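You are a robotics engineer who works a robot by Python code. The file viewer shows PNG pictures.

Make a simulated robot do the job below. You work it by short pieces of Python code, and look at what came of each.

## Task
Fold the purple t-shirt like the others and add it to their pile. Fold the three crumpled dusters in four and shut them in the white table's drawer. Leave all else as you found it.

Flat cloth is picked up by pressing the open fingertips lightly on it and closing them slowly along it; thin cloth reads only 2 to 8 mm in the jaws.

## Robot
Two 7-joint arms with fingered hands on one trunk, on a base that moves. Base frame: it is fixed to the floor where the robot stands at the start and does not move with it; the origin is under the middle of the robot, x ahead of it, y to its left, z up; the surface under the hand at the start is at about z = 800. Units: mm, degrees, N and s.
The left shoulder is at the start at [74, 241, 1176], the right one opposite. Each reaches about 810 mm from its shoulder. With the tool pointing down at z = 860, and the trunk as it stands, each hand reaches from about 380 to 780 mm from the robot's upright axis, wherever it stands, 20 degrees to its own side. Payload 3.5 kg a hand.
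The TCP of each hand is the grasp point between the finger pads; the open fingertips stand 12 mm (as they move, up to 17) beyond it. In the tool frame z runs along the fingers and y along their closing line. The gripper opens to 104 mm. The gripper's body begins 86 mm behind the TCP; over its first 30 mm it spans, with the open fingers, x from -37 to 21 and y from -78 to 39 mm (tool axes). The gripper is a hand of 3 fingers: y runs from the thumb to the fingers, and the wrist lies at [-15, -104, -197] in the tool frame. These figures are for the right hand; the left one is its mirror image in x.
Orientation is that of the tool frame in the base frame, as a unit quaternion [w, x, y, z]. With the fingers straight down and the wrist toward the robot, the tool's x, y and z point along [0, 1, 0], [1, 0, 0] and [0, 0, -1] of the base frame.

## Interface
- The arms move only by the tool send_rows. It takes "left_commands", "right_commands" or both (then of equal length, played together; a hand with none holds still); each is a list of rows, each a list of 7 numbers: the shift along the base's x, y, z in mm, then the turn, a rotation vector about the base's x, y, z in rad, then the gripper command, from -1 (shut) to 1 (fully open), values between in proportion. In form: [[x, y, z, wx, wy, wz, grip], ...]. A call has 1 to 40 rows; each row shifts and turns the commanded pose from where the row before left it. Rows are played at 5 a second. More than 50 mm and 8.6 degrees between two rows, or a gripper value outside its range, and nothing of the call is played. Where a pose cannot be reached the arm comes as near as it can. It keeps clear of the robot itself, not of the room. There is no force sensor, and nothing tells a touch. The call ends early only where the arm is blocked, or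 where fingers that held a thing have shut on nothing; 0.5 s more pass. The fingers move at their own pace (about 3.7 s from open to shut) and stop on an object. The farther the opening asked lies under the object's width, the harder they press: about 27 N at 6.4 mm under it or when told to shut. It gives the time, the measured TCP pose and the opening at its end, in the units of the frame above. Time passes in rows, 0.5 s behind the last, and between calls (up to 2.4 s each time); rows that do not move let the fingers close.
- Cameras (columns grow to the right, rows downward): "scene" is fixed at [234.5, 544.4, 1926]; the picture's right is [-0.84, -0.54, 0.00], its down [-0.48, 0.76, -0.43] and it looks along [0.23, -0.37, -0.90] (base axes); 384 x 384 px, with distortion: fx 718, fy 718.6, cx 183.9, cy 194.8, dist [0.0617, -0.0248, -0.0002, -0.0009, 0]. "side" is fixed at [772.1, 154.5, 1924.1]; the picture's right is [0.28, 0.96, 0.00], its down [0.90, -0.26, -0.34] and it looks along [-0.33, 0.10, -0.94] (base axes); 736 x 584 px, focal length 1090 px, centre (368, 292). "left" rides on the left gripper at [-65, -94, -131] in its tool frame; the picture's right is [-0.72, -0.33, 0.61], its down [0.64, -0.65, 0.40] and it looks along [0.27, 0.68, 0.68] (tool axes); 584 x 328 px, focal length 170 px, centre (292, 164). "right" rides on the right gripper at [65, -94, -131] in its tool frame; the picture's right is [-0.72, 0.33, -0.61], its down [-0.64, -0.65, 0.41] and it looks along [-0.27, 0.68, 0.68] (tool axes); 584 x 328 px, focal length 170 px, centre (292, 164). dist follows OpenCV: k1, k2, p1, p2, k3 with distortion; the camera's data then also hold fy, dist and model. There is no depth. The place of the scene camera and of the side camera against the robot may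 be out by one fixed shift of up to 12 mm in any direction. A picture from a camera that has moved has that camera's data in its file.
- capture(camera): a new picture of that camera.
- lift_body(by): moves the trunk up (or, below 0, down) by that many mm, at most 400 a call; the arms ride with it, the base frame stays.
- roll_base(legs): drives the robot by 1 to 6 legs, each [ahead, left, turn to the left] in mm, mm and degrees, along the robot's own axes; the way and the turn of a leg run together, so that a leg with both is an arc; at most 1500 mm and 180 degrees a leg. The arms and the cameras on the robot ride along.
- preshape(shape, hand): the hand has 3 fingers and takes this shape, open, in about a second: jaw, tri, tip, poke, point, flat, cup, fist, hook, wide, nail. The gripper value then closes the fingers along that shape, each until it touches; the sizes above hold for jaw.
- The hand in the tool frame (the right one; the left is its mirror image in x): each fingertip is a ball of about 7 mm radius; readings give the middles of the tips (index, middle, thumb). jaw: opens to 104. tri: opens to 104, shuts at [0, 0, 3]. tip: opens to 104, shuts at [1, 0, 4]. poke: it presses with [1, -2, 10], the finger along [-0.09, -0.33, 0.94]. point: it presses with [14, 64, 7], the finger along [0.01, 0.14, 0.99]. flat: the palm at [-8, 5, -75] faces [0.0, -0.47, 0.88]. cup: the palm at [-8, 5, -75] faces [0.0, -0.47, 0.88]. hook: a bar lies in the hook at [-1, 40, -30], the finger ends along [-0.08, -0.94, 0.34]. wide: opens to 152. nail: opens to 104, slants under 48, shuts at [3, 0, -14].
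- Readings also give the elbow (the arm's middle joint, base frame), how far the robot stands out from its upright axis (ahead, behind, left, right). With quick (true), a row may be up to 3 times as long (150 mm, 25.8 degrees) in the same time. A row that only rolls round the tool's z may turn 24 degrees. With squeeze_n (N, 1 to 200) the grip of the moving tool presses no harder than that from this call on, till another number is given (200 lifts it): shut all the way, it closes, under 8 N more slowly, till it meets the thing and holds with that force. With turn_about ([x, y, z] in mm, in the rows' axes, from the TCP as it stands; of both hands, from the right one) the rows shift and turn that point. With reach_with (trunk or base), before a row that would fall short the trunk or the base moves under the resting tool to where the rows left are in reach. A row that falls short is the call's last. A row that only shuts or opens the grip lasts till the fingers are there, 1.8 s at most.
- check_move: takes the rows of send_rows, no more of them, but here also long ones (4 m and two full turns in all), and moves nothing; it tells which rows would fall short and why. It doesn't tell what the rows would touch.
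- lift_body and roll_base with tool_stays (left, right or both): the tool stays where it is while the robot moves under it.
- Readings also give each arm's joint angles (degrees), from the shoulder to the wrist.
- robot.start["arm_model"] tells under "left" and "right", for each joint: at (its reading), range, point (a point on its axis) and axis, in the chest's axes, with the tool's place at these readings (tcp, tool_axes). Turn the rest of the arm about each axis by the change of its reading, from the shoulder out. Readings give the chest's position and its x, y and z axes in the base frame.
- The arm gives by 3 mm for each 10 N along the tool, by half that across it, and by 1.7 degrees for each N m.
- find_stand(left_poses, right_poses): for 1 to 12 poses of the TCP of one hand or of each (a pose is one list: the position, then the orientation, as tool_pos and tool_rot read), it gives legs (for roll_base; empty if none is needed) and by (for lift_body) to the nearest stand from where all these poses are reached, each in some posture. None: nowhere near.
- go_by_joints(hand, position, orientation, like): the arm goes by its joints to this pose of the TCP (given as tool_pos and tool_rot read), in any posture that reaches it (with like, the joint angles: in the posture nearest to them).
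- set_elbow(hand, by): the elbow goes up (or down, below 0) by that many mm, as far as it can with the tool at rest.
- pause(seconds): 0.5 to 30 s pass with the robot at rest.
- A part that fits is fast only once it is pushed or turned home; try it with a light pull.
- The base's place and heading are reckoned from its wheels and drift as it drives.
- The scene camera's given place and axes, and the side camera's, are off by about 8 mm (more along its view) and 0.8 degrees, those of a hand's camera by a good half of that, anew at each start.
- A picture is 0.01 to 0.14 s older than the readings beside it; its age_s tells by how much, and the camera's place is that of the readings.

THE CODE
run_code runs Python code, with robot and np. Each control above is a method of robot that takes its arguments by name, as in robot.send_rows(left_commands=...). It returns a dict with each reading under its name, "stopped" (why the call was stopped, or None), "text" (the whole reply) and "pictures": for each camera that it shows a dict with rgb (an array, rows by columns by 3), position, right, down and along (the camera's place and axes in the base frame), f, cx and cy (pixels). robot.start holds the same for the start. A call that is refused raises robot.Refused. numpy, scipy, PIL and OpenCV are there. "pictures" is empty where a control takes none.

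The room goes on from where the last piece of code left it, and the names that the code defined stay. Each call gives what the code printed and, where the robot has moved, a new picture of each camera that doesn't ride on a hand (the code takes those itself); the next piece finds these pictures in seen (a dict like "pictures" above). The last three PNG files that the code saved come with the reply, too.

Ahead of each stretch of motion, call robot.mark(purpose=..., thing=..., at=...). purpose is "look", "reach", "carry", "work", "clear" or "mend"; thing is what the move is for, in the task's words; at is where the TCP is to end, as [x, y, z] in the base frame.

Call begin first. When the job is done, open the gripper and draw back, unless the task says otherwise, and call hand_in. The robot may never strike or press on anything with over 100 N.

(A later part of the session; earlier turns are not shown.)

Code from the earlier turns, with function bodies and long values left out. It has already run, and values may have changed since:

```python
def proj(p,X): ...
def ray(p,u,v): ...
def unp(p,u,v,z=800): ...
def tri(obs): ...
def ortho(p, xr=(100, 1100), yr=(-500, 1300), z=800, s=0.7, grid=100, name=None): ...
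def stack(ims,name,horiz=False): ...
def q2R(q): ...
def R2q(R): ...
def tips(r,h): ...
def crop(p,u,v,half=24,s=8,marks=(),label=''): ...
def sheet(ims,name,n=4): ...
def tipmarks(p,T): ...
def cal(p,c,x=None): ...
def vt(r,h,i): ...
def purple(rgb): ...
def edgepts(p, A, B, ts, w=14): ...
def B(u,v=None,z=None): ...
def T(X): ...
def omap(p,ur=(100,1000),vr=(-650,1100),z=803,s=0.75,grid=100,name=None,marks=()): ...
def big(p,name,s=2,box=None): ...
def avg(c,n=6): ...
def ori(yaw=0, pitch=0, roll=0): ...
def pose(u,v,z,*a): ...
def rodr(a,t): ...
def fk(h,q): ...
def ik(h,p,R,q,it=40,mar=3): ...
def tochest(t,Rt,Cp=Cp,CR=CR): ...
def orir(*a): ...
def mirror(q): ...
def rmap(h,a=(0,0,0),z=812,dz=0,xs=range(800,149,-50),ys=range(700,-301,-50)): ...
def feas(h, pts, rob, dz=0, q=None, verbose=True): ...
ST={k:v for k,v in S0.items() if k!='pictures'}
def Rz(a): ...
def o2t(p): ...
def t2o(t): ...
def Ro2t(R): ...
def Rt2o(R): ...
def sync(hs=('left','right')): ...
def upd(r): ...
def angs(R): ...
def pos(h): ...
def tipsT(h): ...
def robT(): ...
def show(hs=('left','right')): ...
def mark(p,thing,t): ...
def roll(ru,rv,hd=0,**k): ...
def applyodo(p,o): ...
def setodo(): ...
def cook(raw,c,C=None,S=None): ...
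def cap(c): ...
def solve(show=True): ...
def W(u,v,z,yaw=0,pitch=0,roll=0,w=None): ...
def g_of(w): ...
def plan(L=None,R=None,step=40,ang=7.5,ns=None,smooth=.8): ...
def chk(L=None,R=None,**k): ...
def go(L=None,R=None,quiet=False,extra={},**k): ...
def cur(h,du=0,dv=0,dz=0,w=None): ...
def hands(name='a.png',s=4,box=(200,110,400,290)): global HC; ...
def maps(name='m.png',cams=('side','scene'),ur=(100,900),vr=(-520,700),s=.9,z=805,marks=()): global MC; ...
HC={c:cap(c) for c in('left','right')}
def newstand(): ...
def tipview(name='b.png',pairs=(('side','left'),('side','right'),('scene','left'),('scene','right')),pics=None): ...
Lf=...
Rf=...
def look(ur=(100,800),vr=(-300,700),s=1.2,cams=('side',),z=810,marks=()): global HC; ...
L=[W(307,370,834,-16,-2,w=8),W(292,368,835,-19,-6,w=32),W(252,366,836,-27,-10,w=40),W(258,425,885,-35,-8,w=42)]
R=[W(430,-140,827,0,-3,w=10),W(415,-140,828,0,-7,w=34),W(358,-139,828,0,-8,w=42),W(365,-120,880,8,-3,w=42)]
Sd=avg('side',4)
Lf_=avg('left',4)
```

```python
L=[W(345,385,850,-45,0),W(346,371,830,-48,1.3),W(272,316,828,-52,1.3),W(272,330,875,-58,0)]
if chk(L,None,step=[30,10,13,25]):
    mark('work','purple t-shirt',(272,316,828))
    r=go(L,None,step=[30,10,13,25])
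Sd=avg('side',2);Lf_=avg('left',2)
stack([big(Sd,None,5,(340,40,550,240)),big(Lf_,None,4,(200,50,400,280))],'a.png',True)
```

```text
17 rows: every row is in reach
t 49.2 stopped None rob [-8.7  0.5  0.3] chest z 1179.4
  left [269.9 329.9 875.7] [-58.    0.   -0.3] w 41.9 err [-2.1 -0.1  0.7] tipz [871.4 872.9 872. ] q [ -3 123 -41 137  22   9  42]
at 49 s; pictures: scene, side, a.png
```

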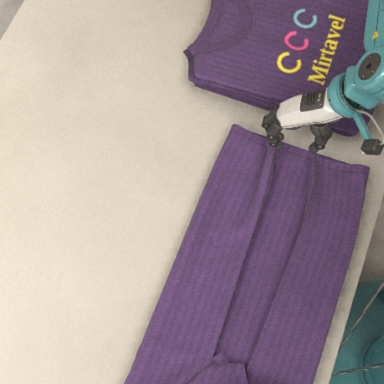

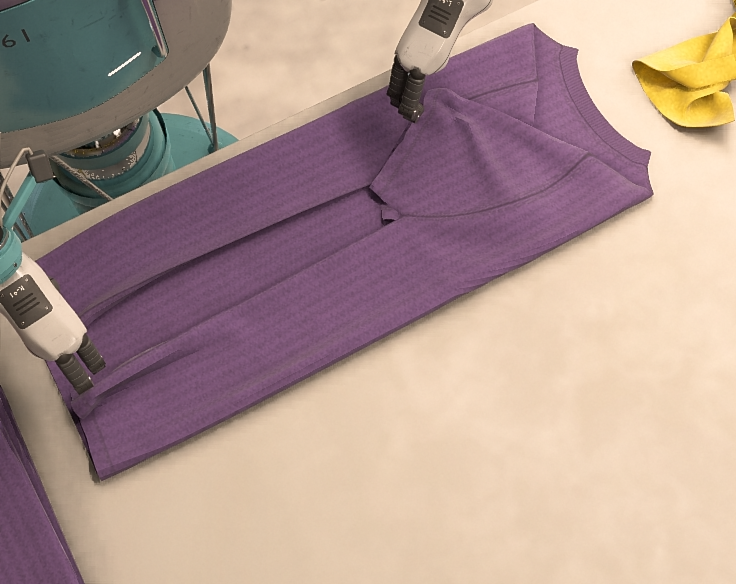

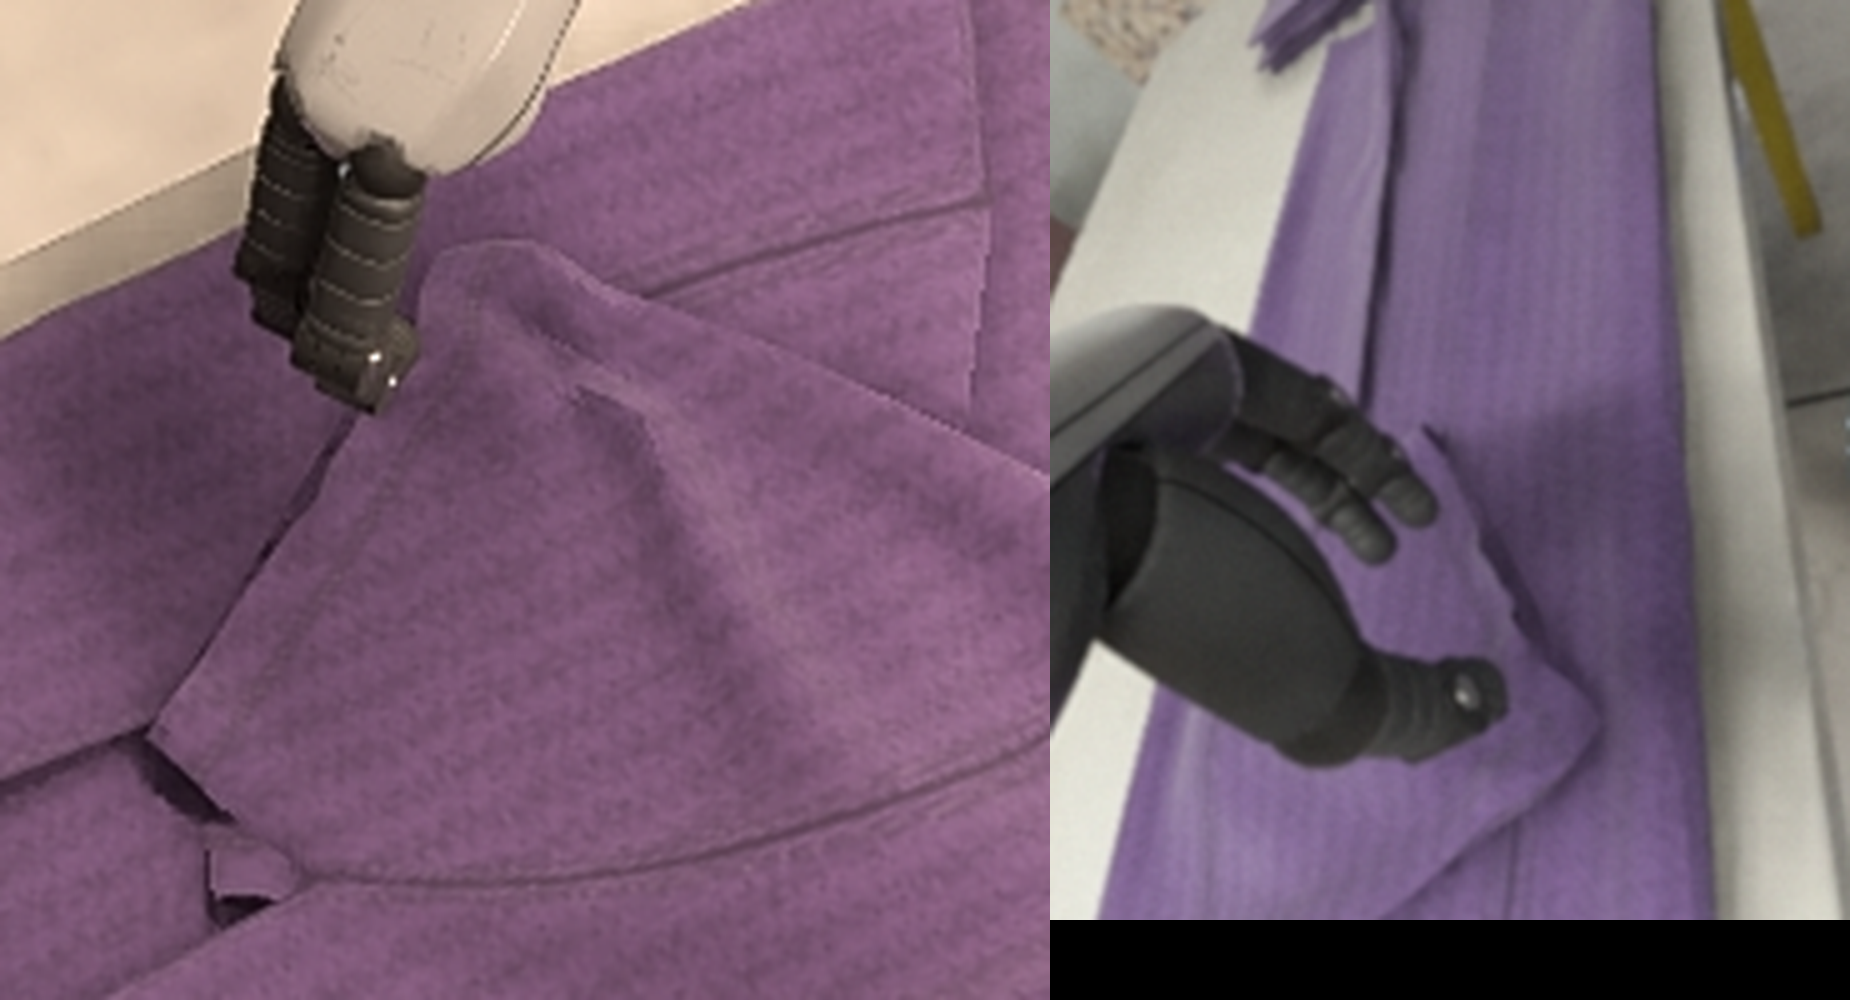

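```python
rob=(-90,-20,0)
feas('left',[(435,-124,813,-90),(435,-60,900,-90),(435,10,985,-90),(435,152,840,-90),(435,230,835,-90)],rob)
feas('right',[(270,-124,813,90),(270,-60,900,90),(270,10,985,90),(270,152,840,90),(270,230,835,90)],rob)
for rob in[(-90,400,-30),(-120,330,-20),(-110,280,0)]:
    print(rob)
    feas('left',[(460,215,820,-90),(460,330,1000,-90,20),(460,400,1200,-90,45)],rob)
    feas('right',[(245,215,820,-90),(245,330,1000,-90,20),(245,400,1200,-90,45)],rob)
rob=(-150,-349,0)
feas('left',[(600,-240,1200,0,45),(450,-240,1030,0,45),(275,-240,875,0,45),(230,-240,875,0,45)],rob)
omap(cap('scene'),ur=(200,720),vr=(-620,-120),z=841,s=1.6,grid=50,name='b.png')
```

```text
left (435, -124, 813, -90) err 0.2 [ 64.  -7. -55.  50.  67. -67. -51.]
left (435, -60, 900, -90) err 0.0 [ 67.   6. -51.  71.  71. -80. -41.]
left (435, 10, 985, -90) err 0.0 [ 72.  15. -44.  81.  79. -91. -38.]
left (435, 152, 840, -90) err 0.0 [ 55.  31. -41.  78.  82. -83. -63.]
left (435, 230, 835, -90) err 0.2 [ 54.  38. -38.  73.  87. -86. -73.]
right (270, -124, 813, 90) err 0.0 [ 36.  41. -48. 119.  70. -71. -36.]
right (270, -60, 900, 90) err 0.0 [ 48.  30. -49. 123.  69. -83. -18.]
right (270, 10, 985, 90) err 0.0 [ 62.  14. -50. 119.  71. -92.  -5.]
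right (270, 152, 840, 90) err 0.0 [ 53.  -4. -68.  89.  50. -72. -14.]
right (270, 230, 835, 90) err 0.3 [ 56. -19. -69.  69.  49. -66. -17.]
(-90, 400, -30)
left (460, 215, 820, -90) err 0.0 [ 53.  25. -44.  79.  62. -67. -29.]
left (460, 330, 1000, -90, 20) err 0.1 [ 44.  50. -19. 108.  90. -68. -29.]
left (460, 400, 1200, -90, 45) err 0.1 [ 45.  58.   5. 106. 117. -68. -30.]
right (245, 215, 820, -90) err 0.0 [  85.   -7. -108.   93.   65. -110.  164.]
right (245, 330, 1000, -90, 20) err 74.9 [ 120.  -20.  -99.   97.   98. -112.  169.]
right (245, 400, 1200, -90, 45) err 147.2 [ 167.  -20.  -91.   92.  114. -112.  142.]
(-120, 330, -20)
left (460, 215, 820, -90) err 0.3 [ 60.  19. -48.  67.  70. -67. -43.]
left (460, 330, 1000, -90, 20) err 0.1 [ 55.  43. -27.  92.  96. -75. -43.]
left (460, 400, 1200, -90, 45) err 0.0 [ 62.  49.  -8.  87. 119. -79. -41.]
right (245, 215, 820, -90) err 2.3 [  84.  -10. -106.   86.   70. -112.  169.]
right (245, 330, 1000, -90, 20) err 90.0 [ 118.  -20.  -99.   90.  100. -112.  169.]
right (245, 400, 1200, -90, 45) err 177.2 [ 164.  -20.  -94.   86.  116. -112.  145.]
(-110, 280, 0)
left (460, 215, 820, -90) err 0.2 [ 71.  -8. -53.  34.  75. -68. -64.]
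left (460, 330, 1000, -90, 20) err 0.1 [ 70.  18. -37.  68.  93. -83. -55.]
left (460, 400, 1200, -90, 45) err 0.0 [ 80.  22. -20.  62. 113. -90. -52.]
right (245, 215, 820, -90) err 54.4 [  82.    4. -103.   90.   78. -112.  169.]
right (245, 330, 1000, -90, 20) err 62.6 [ 124.  -20. -112.   79.  121. -112.  169.]
right (245, 400, 1200, -90, 45) err 165.0 [ 163.  -20. -109.   83.  132. -112.  153.]
left (600, -240, 1200, 0, 45) err 0.0 [ 74.  -1. -21.  79.  -8. -63.  24.]
left (450, -240, 1030, 0, 45) err 0.1 [ 33.   6. -29. 119. -23. -66.  31.]
left (275, -240, 875, 0, 45) err 0.0 [-11.  13. -36. 130. -61. -45.  56.]
left (230, -240, 875, 0, 45) err 0.1 [-20.  14. -38. 134. -70. -43.  61.]
at 49 s; pictures: b.png
```

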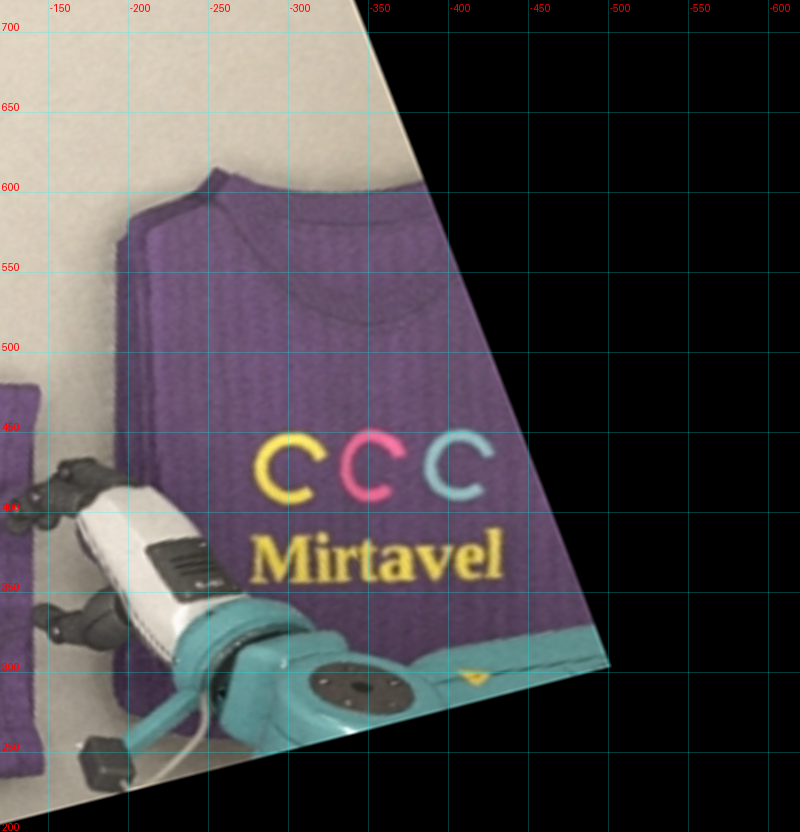

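```python
mark('reach','purple t-shirt',(435,-124,845))
r=roll(-90,-22,0);newstand()
L=[W(400,60,900,-80,0,w=46),W(435,-124,845,-90,1.3,w=46)];R=[W(272,-135,875,60,0,w=46),W(270,-124,845,90,1.3,w=46)]
if chk(L,R,step=[42,35]):
    r=go(L,R,step=[42,35])
def near(h,p=None,half=110,z=810,s=3,marks=None):
    c=pos(h);p=p or cap(h)
    return omap(p,ur=(c[0]-half,c[0]+half),vr=(c[1]-half,c[1]+half),z=z,s=s,grid=50,marks=tipsT(h) if marks is None else marks)
stack([near('left'),near('right')],'a.png',True);tipview()
```

```text
t 50.7 stopped None rob [-86.8 -19.7  -0.2] chest z 1179.4
  left [192.3 305.5 875.6] [-58.1   0.   -0.3] w 41.9 err [0. 0. 0.] tipz [871.3 872.8 871.9] q [ -3 123 -40 137  22   9  42]
  right [ 285.4 -144.6  880.3] [ 7.7 -3.1 -0.1] w 41.9 err [0. 0. 0.] tipz [874.8 874.6 878.9] q [ 83  44 -99 142  34 -89  93]
14 rows: left hand would fall short: row 9, 10, 11, 12, 13, 14 (row 9: joint 1, 2 at its end (1 is at the shoulder); short by 34.0 mm and 2.0 degrees; another posture of the arm reaches the last pose; with reach_with the robot looks for a place from which the rows are in reach)
at 51 s; pictures: scene, side, a.png, b.png
```

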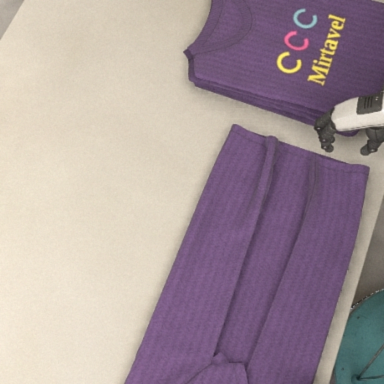

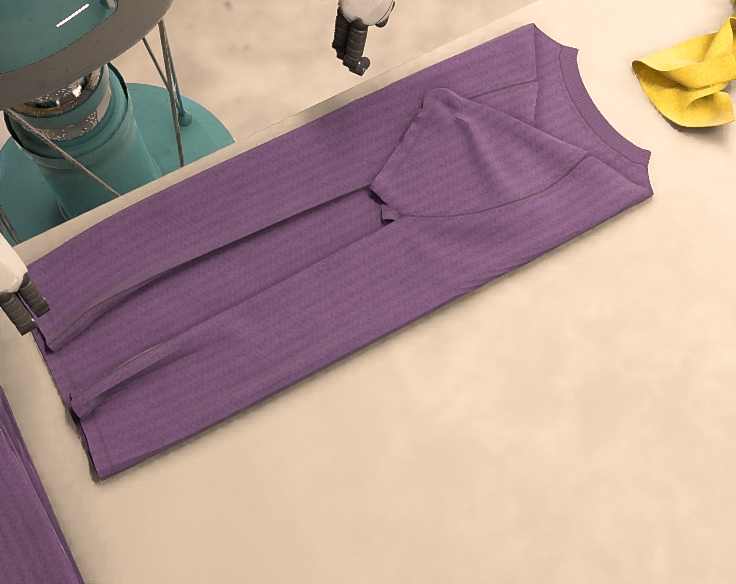

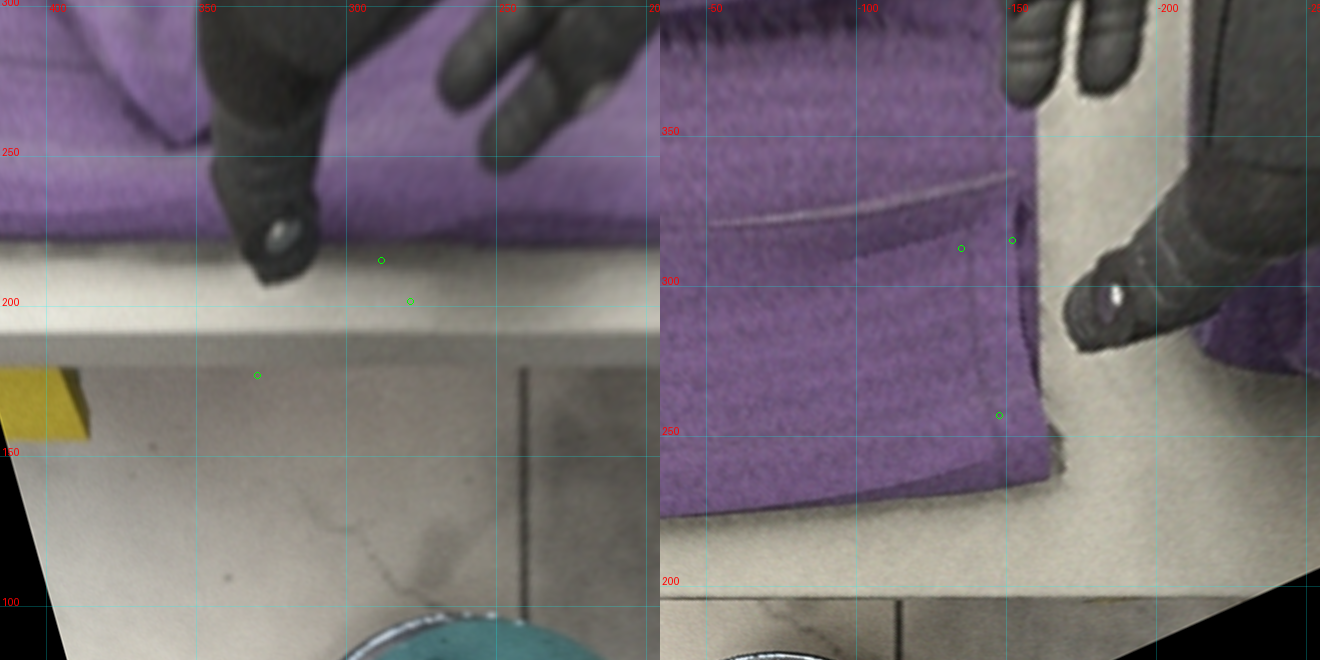

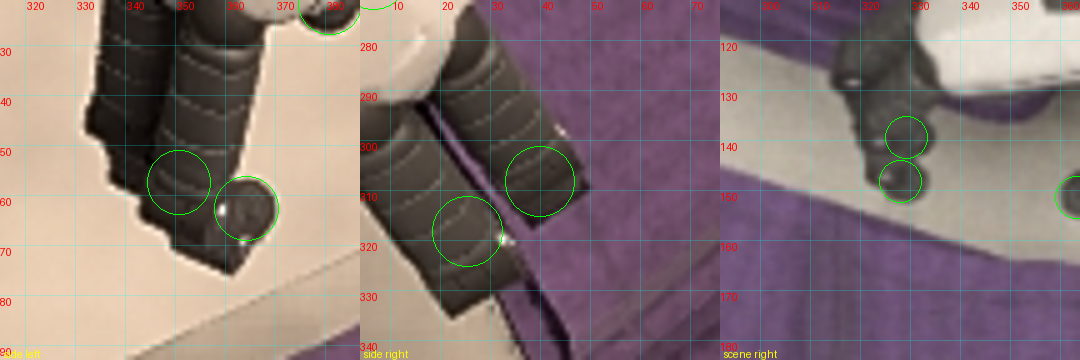

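```python
for mid in [[W(450,250,900,-60)],[W(520,200,900,-60)],[W(480,150,900,-40),W(470,0,890,-70)],[W(400,200,900,-30),W(450,0,890,-60)],[W(430,100,880,-58)]]:
    print([m['p'] for m in mid]);chk(mid+[W(435,-124,845,-90,1.3,w=46)],None)
print(ST['left_elbow'])
```

```text
[array([450., 250., 900.])]
17 rows: left hand would fall short: row 11, 12, 13, 14, 15, 16, 17 (row 11: joint 1, 2 at its end (1 is at the shoulder); short by 6.0 mm and 1.0 degrees; another posture of the arm reaches the last pose; with reach_with the robot looks for a place from which the rows are in reach)
[array([520., 200., 900.])]
18 rows: every row is in reach
[array([480., 150., 900.]), array([470.,   0., 890.])]
17 rows: every row is in reach
[array([400., 200., 900.]), array([450.,   0., 890.])]
17 rows: left hand would fall short: row 11, 12, 13, 14, 15, 16, 17 (row 11: joint 1, 2 at its end (1 is at the shoulder); short by 37.0 mm and 5.0 degrees; another posture of the arm reaches the last pose; with reach_with the robot looks for a place from which the rows are in reach)
[array([430., 100., 880.])]
14 rows: every row is in reach
[-60.0, 478.0, 1316.0]
at 51 s; pictures: scene, side
```

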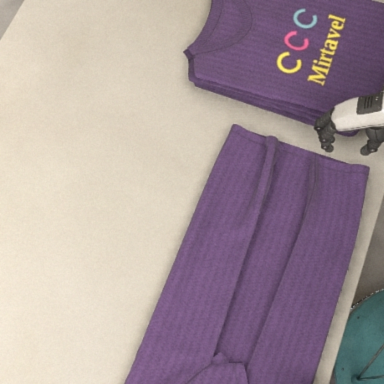

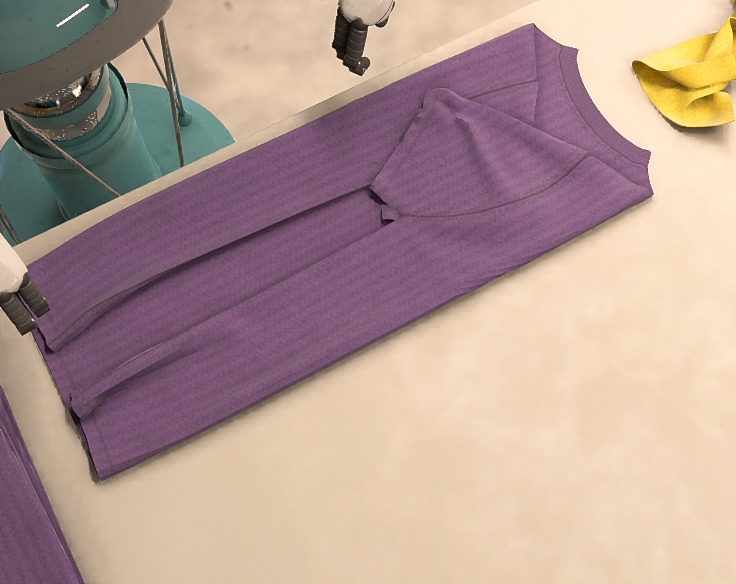

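```python
L=[W(440,100,880,-58,0,w=46),W(440,-122,845,-90,1.3,w=46)];R=[W(278,-135,872,55,0,w=46),W(274,-122,845,90,1.3,w=46)]
if chk(L,R,step=[42,35]):
    r=go(L,R,step=[42,35])
stack([near('left'),near('right')],'a.png',True);tipview()
```

```text
15 rows: left hand would fall short: row 9, 10, 11, 12, 13, 14, 15 (row 9: joint 1, 2, 7 at its end (1 is at the shoulder); short by 19.0 mm and 3.0 degrees; another posture of the arm reaches the last pose; with reach_with the robot looks for a place from which the rows are in reach)
at 51 s; pictures: scene, side, a.png, b.png
```

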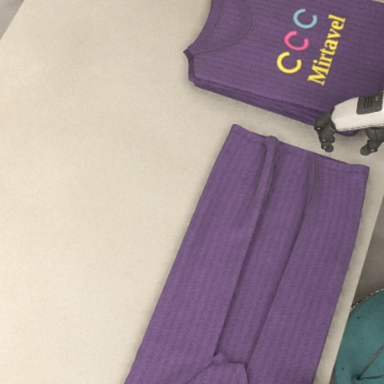

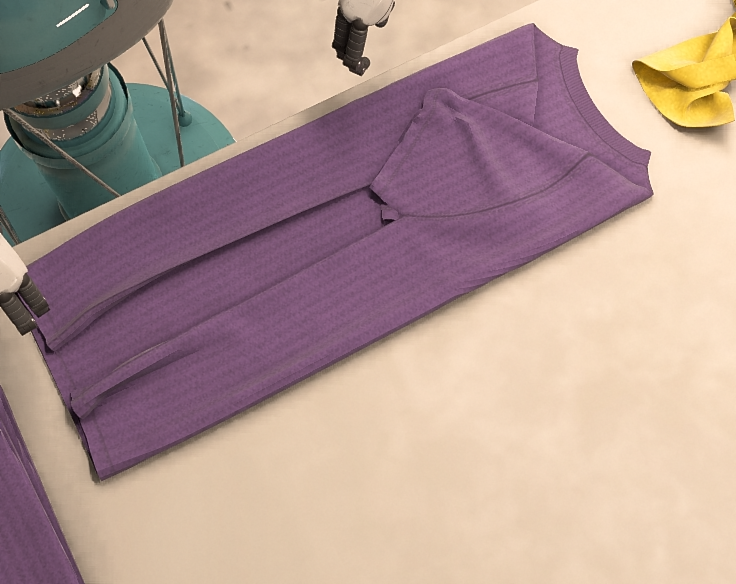

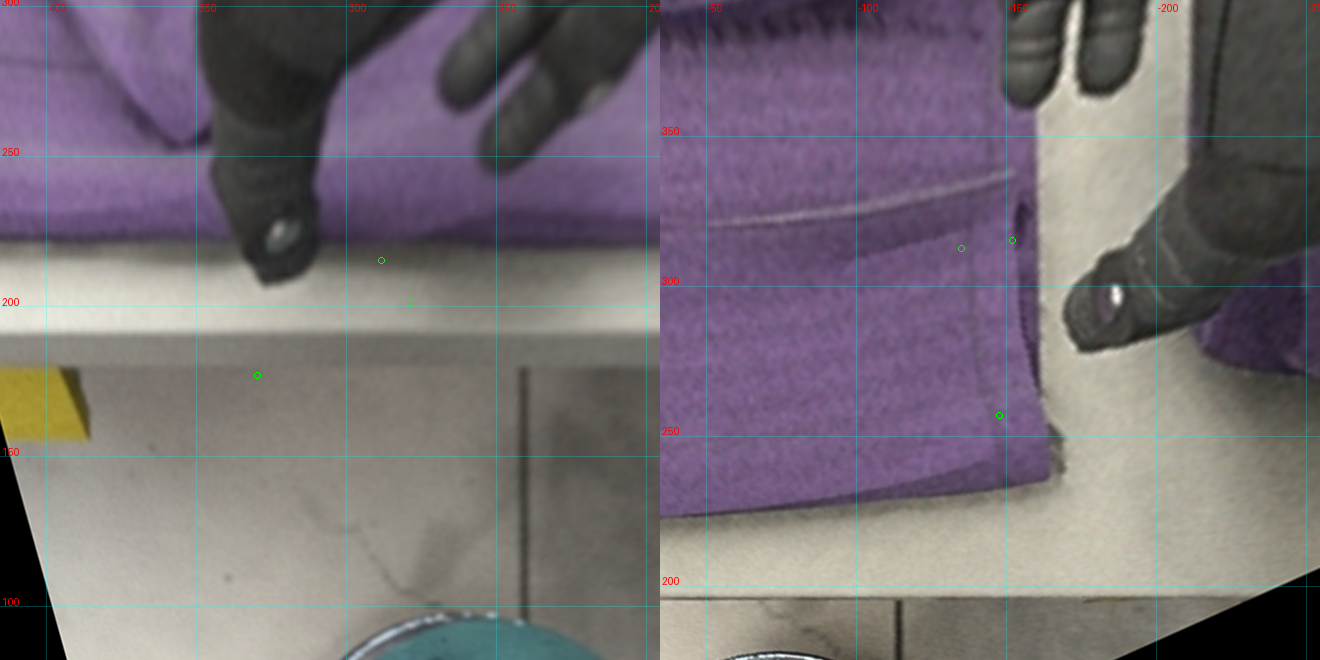

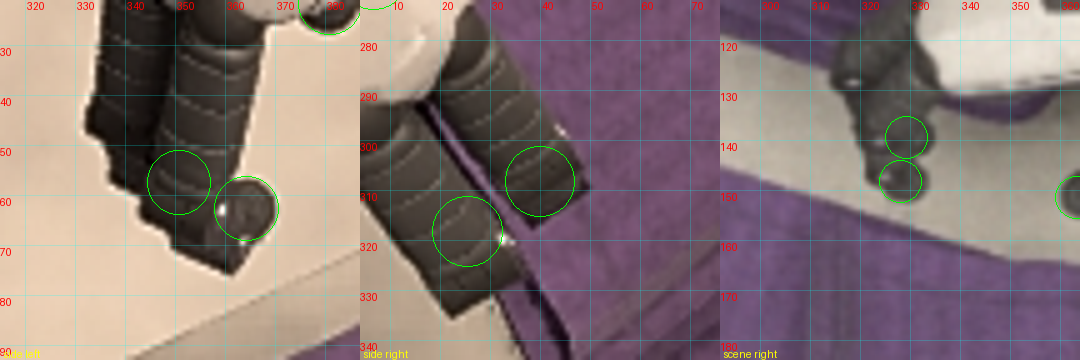

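```python
def chest():
    return np.array(ST['chest position'],float),np.array(ST['chest axes'],float).T
def ikT(h,w,seed):
    cp,cr=chest();return ik(h,cr.T@(t2o(w['p'])-cp),cr.T@Rt2o(w['R']),np.radians(seed),it=80)
def jpath(h,q1,n=10):
    cp,cr=chest();q0=np.radians(ST[h+'_joint angles']);out=[]
    for t in np.linspace(0,1,n+1):
        p,R,_,Pn=fk(h,q0*(1-t)+q1*t);out.append(np.r_[o2t(cp+cr@p),angs(Ro2t(cr@R))])
    return np.array(out)
def gj(h,w,q):
    r=upd(robot.go_by_joints(hand=h,position=list(map(float,t2o(w['p']))),orientation=R2q(Rt2o(w['R'])),like=list(map(float,np.degrees(q)))));sync([h]);show([h]);return r
w=W(440,-110,880,-88,0)
q,n=ikT('left',w,[66,10,-55,65,66,-72,-42]);print(np.degrees(q).round(),n);J=jpath('left',q);print(J.round())
```

```text
[ 68.  -1. -55.  63.  69. -73. -40.] 0.03362268451193967
[[ 192.  306.  875.  -58.    0.   -0.]
 [ 258.  337.  858.  -50.    4.    9.]
 [ 312.  360.  838.  -42.    7.   14.]
 [ 357.  365.  814.  -36.    9.   16.]
 [ 396.  348.  789.  -33.    8.   15.]
 [ 431.  305.  768.  -34.    7.   13.]
 [ 460.  240.  760.  -38.    5.    9.]
 [ 480.  157.  768.  -46.    3.    5.]
 [ 486.   65.  793.  -58.    2.    2.]
 [ 473.  -26.  832.  -72.    1.    0.]
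 [ 440. -110.  880.  -88.   -0.    0.]]
at 51 s; pictures: none, as the robot has not moved
```

```python
L=[W(500,200,895,-55,0,w=46),W(475,20,880,-72,0,w=46),W(440,-122,845,-90,1.3,w=46)];R=[W(280,-138,876,45,0,w=46),W(276,-130,866,70,0,w=46),W(274,-122,845,90,1.3,w=46)]
ok=chk(L,R,step=[42,42,35])
if ok: r=go(L,R,step=[42,42,35])
stack([near('left'),near('right')],'a.png',True);tipview()
```

```text
18 rows: left hand would fall short: row 10, 11, 12, 13, 14, 15, 16, 17, 18 (row 10: joint 1, 2 at its end (1 is at the shoulder); short by 11.0 mm and 1.0 degrees; another posture of the arm reaches the last pose; with reach_with the robot looks for a place from which the rows are in reach)
at 51 s; pictures: scene, side, a.png, b.png
```

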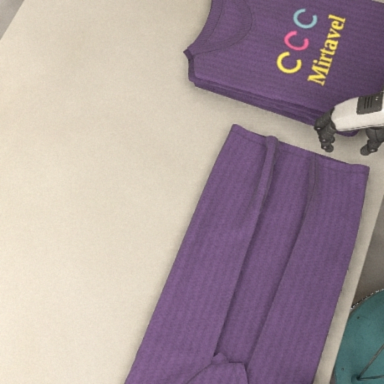

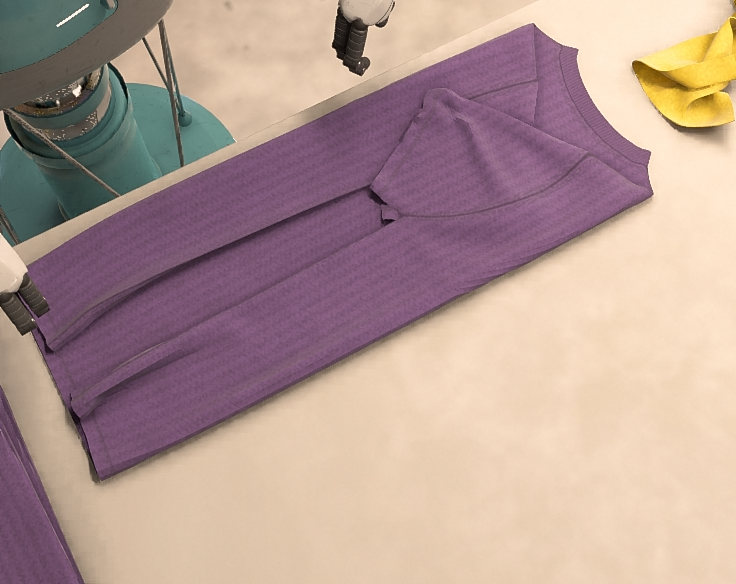

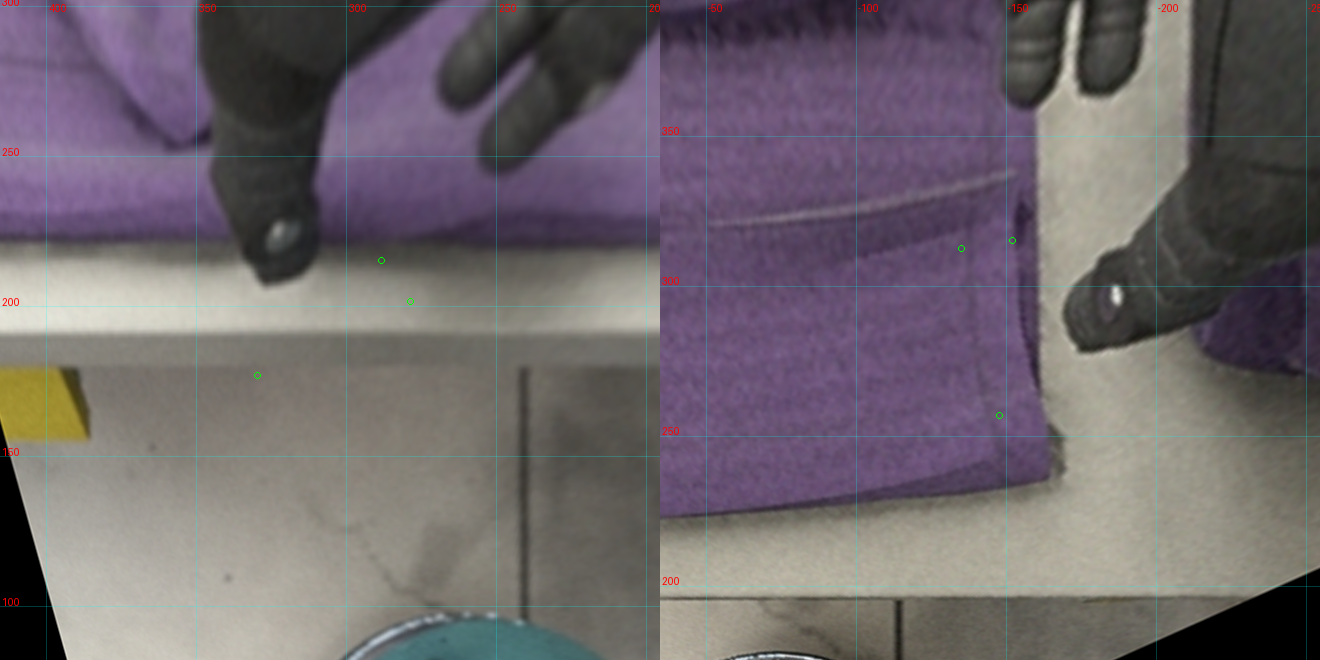

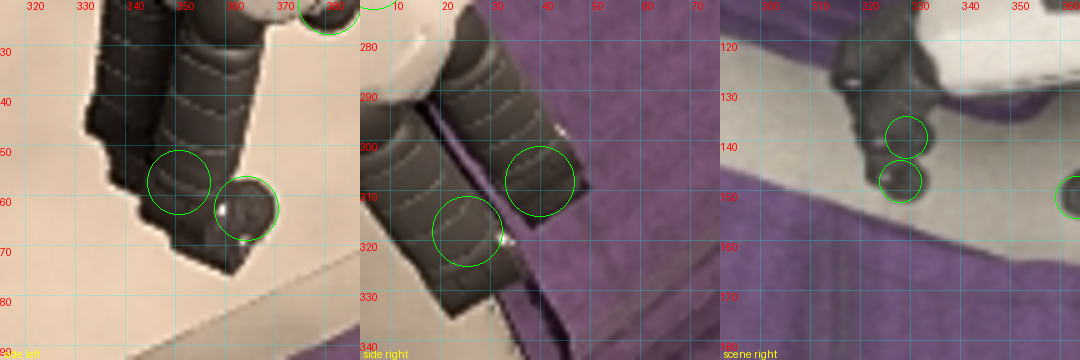

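```python
def elbow(h,by):
    r=upd(robot.set_elbow(hand=h,by=by));show([h]);print(ST[h+'_elbow']);return r
elbow('left',-220)
L=[W(400,80,890,-78,0,w=46),W(440,-122,845,-90,1.3,w=46)];R=[W(278,-135,872,55,0,w=46),W(274,-122,845,90,1.3,w=46)]
if chk(L,R,step=[42,35]):
    r=go(L,R,step=[42,35])
    stack([near('left'),near('right')],'a.png',True);tipview()
```

```text
t 53.4 stopped None rob [-87.1 -19.8  -0.2] chest z 1179.9
  left [191.5 305.4 875.6] [-58.1   0.   -0.3] w 41.9 err [-0.8 -0.1  0. ] tipz [871.3 872.8 871.9] q [ 60 107 -85 137 -77  29 134]
[-164.0, 490.0, 1217.0]
15 rows: every row is in reach
t 57.5 stopped None rob [-87.1 -19.7  -0.2] chest z 1178.8
  left [ 440.2 -122.9  844.6] [-90.    1.    0.1] w 45.4 err [ 0.2 -0.9 -0.4] tipz [841.  841.3 841.6] q [ 76   0 -76  55 -90  58 135]
  right [ 273.7 -122.   845.2] [89.7  1.7  0.1] w 45.4 err [-0.3  0.   0.2] tipz [842.3 842.3 841.2] q [ 101   47 -122  122   91  -26  -24]
at 58 s; pictures: scene, side, a.png, b.png
```

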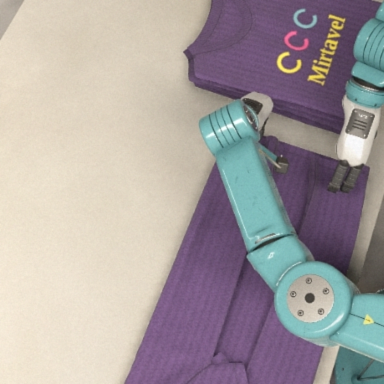

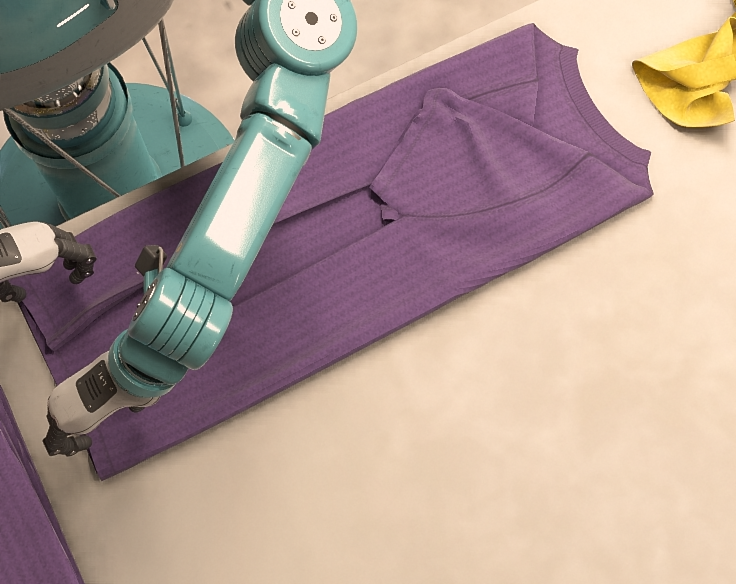

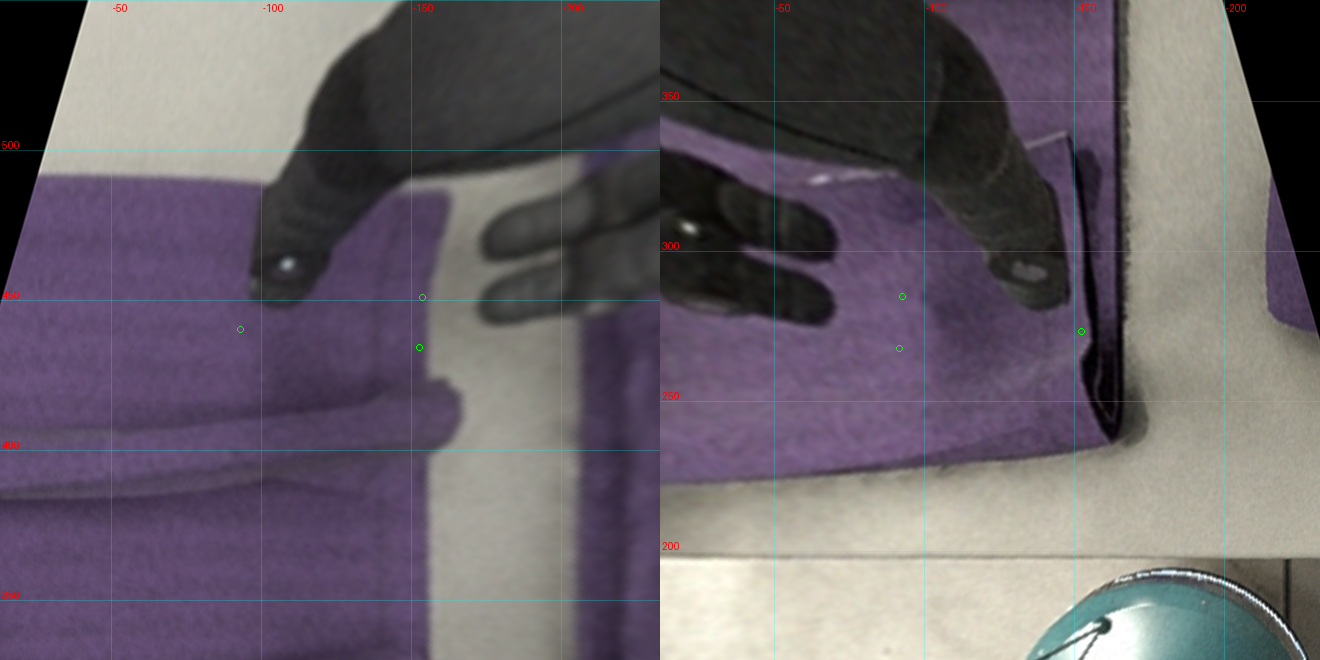

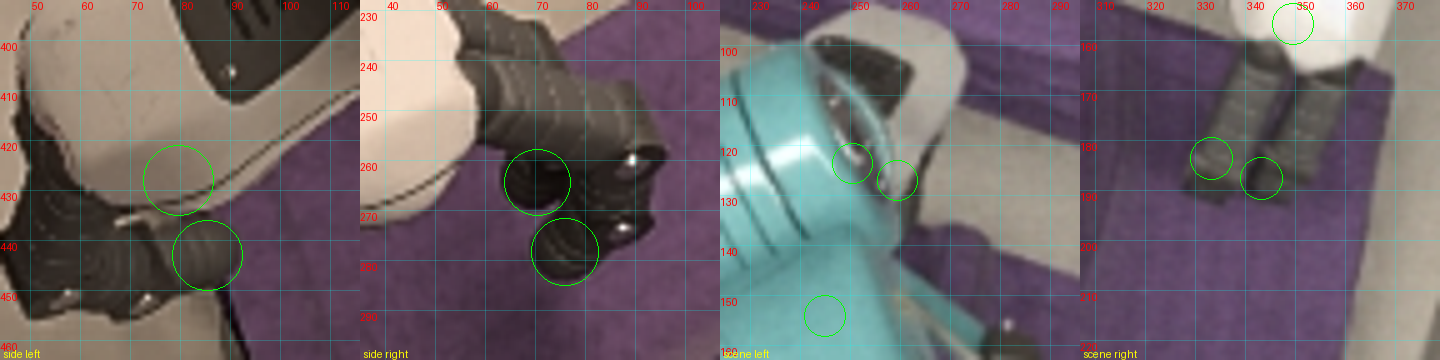

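```python
Lg=[W(440,-120,824,-90,1.3),W(440,-120,813,-90,1.3)];Rg=[W(274,-121,824,90,1.3),W(274,-121,813,90,1.3)]
Lf=[W(440,-95,835,-90),W(440,-62,905,-90),W(440,10,985,-90),W(440,150,840,-90),W(440,230,835,-90)];Rf=[W(274,-95,835,90),W(274,-62,905,90),W(274,10,985,90),W(274,150,840,90),W(274,230,835,90)]
if chk(Lg+Lf,Rg+Rf):
    mark('reach','purple t-shirt',(440,-120,813))
    r=go(Lg,Rg,step=[11,4])
    mark('work','purple t-shirt',(440,-100,813))
    r=go([cur('left',0,20,0,0)]*2,[cur('right',0,20,0,0)]*2,ns=[11,2],smooth=0);hands()
```

```text
17 rows: every row is in reach
t 58.8 stopped None rob [-87.1 -19.8  -0.2] chest z 1179.1
  left [ 439.7 -121.1  815.5] [-90.    1.2   0.2] w 45.8 err [-0.3 -1.1  2.5] tipz [812.  812.9 812.4] q [ 73  -1 -77  51 -90  56 130]
  right [ 273.4 -121.1  815.9] [89.7  1.6  0.1] w 45.8 err [-0.6 -0.1  2.9] tipz [813.  812.9 811.9] q [  97   45 -123  118   88  -24  -24]
t 62.0 stopped None rob [-87.1 -19.7  -0.2] chest z 1178.9
  left [ 439.4 -101.1  815.8] [-90.    1.4   0.1] w 3.8 err [-0.6 -1.1  2.8] tipz [812.7 813.  813.7] q [ 73   3 -76  56 -90  56 131]
  right [ 274.2 -100.6  814.9] [89.6  1.8  0. ] w 7.4 err [0.2 0.4 1.9] tipz [812.  812.4 813.6] q [  96   42 -122  118   84  -24  -18]
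at 62 s; pictures: scene, side, a.png
```

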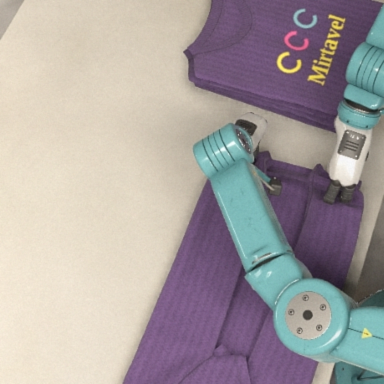

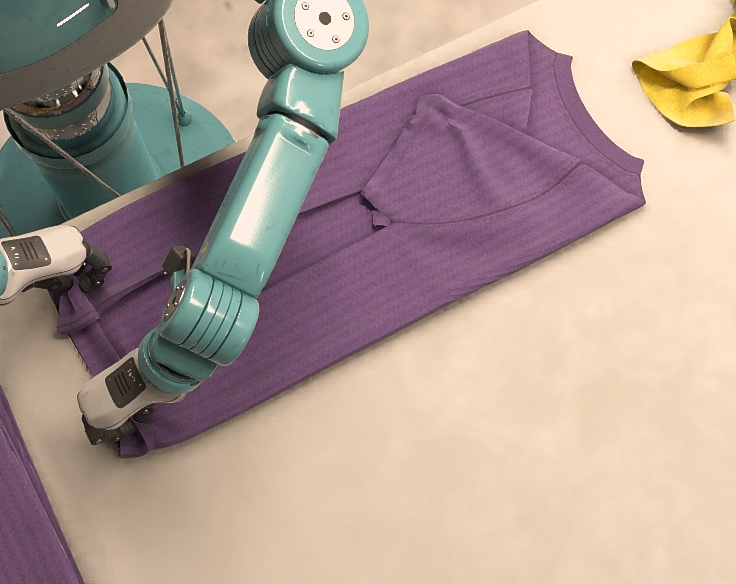

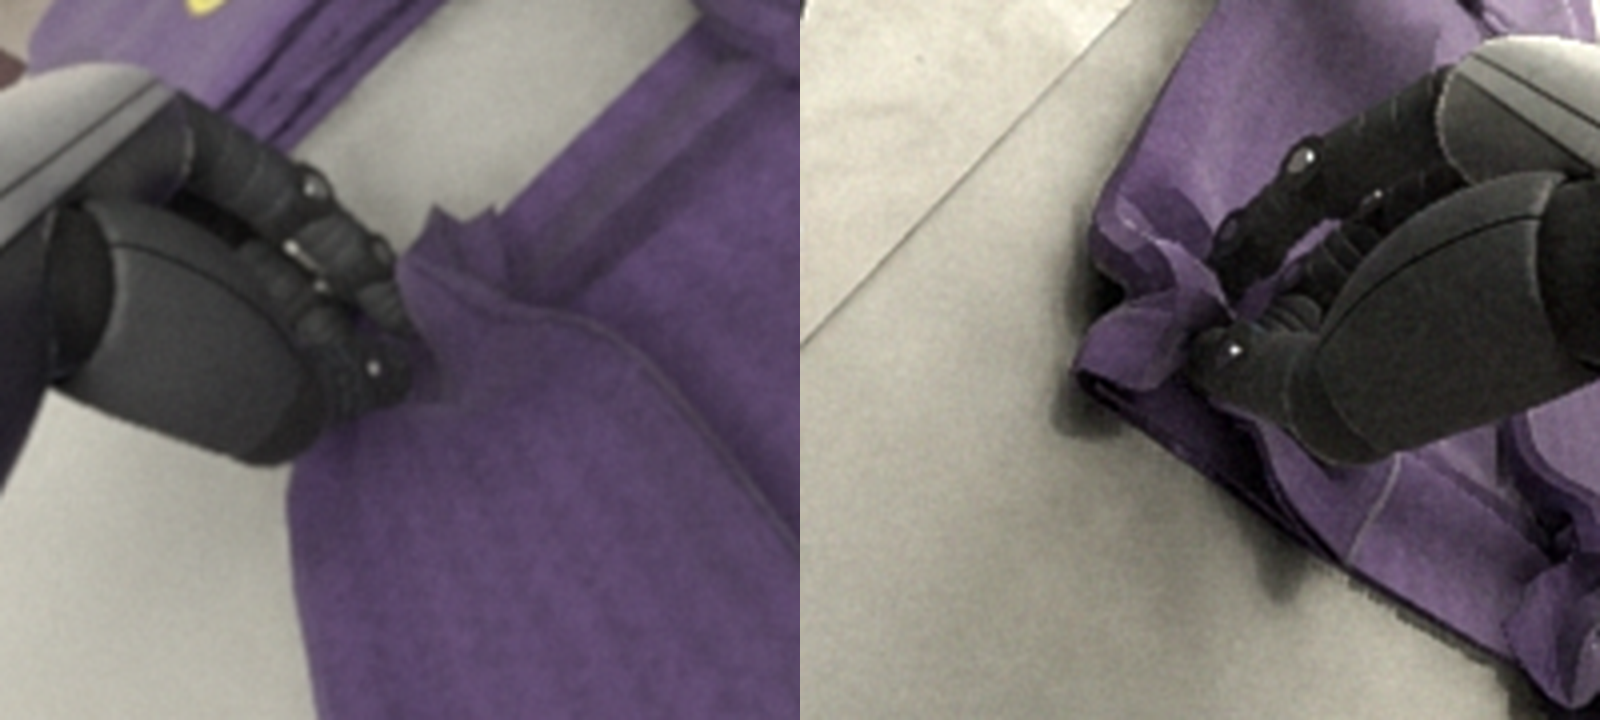

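```python
L=[W(440,-96,835,-90),W(440,-68,900,-90),W(440,-5,975,-90)];R=[W(272,-96,835,90),W(272,-68,900,90),W(272,-5,975,90)]
mark('work','purple t-shirt',(440,-5,975))
r=go(L,R,step=[10,22,24])
look(z=810)
```

```text
t 65.3 stopped None rob [-87.1 -19.8  -0.2] chest z 1178.9
  left [439.4  -5.7 974.9] [-89.8   0.2  -0. ] w 1.6 err [-0.6 -0.7 -0.1] tipz [971.8 970.9 973.3] q [ 86  22 -70  79 -83  72 143]
  right [271.7  -5.1 975.2] [89.9  0.2 -0.1] w 2.2 err [-0.3 -0.1  0.2] tipz [973.5 971.4 973.9] q [ 114   28 -107  121   97  -38    0]
at 66 s; pictures: scene, side, m.png, a.png
```

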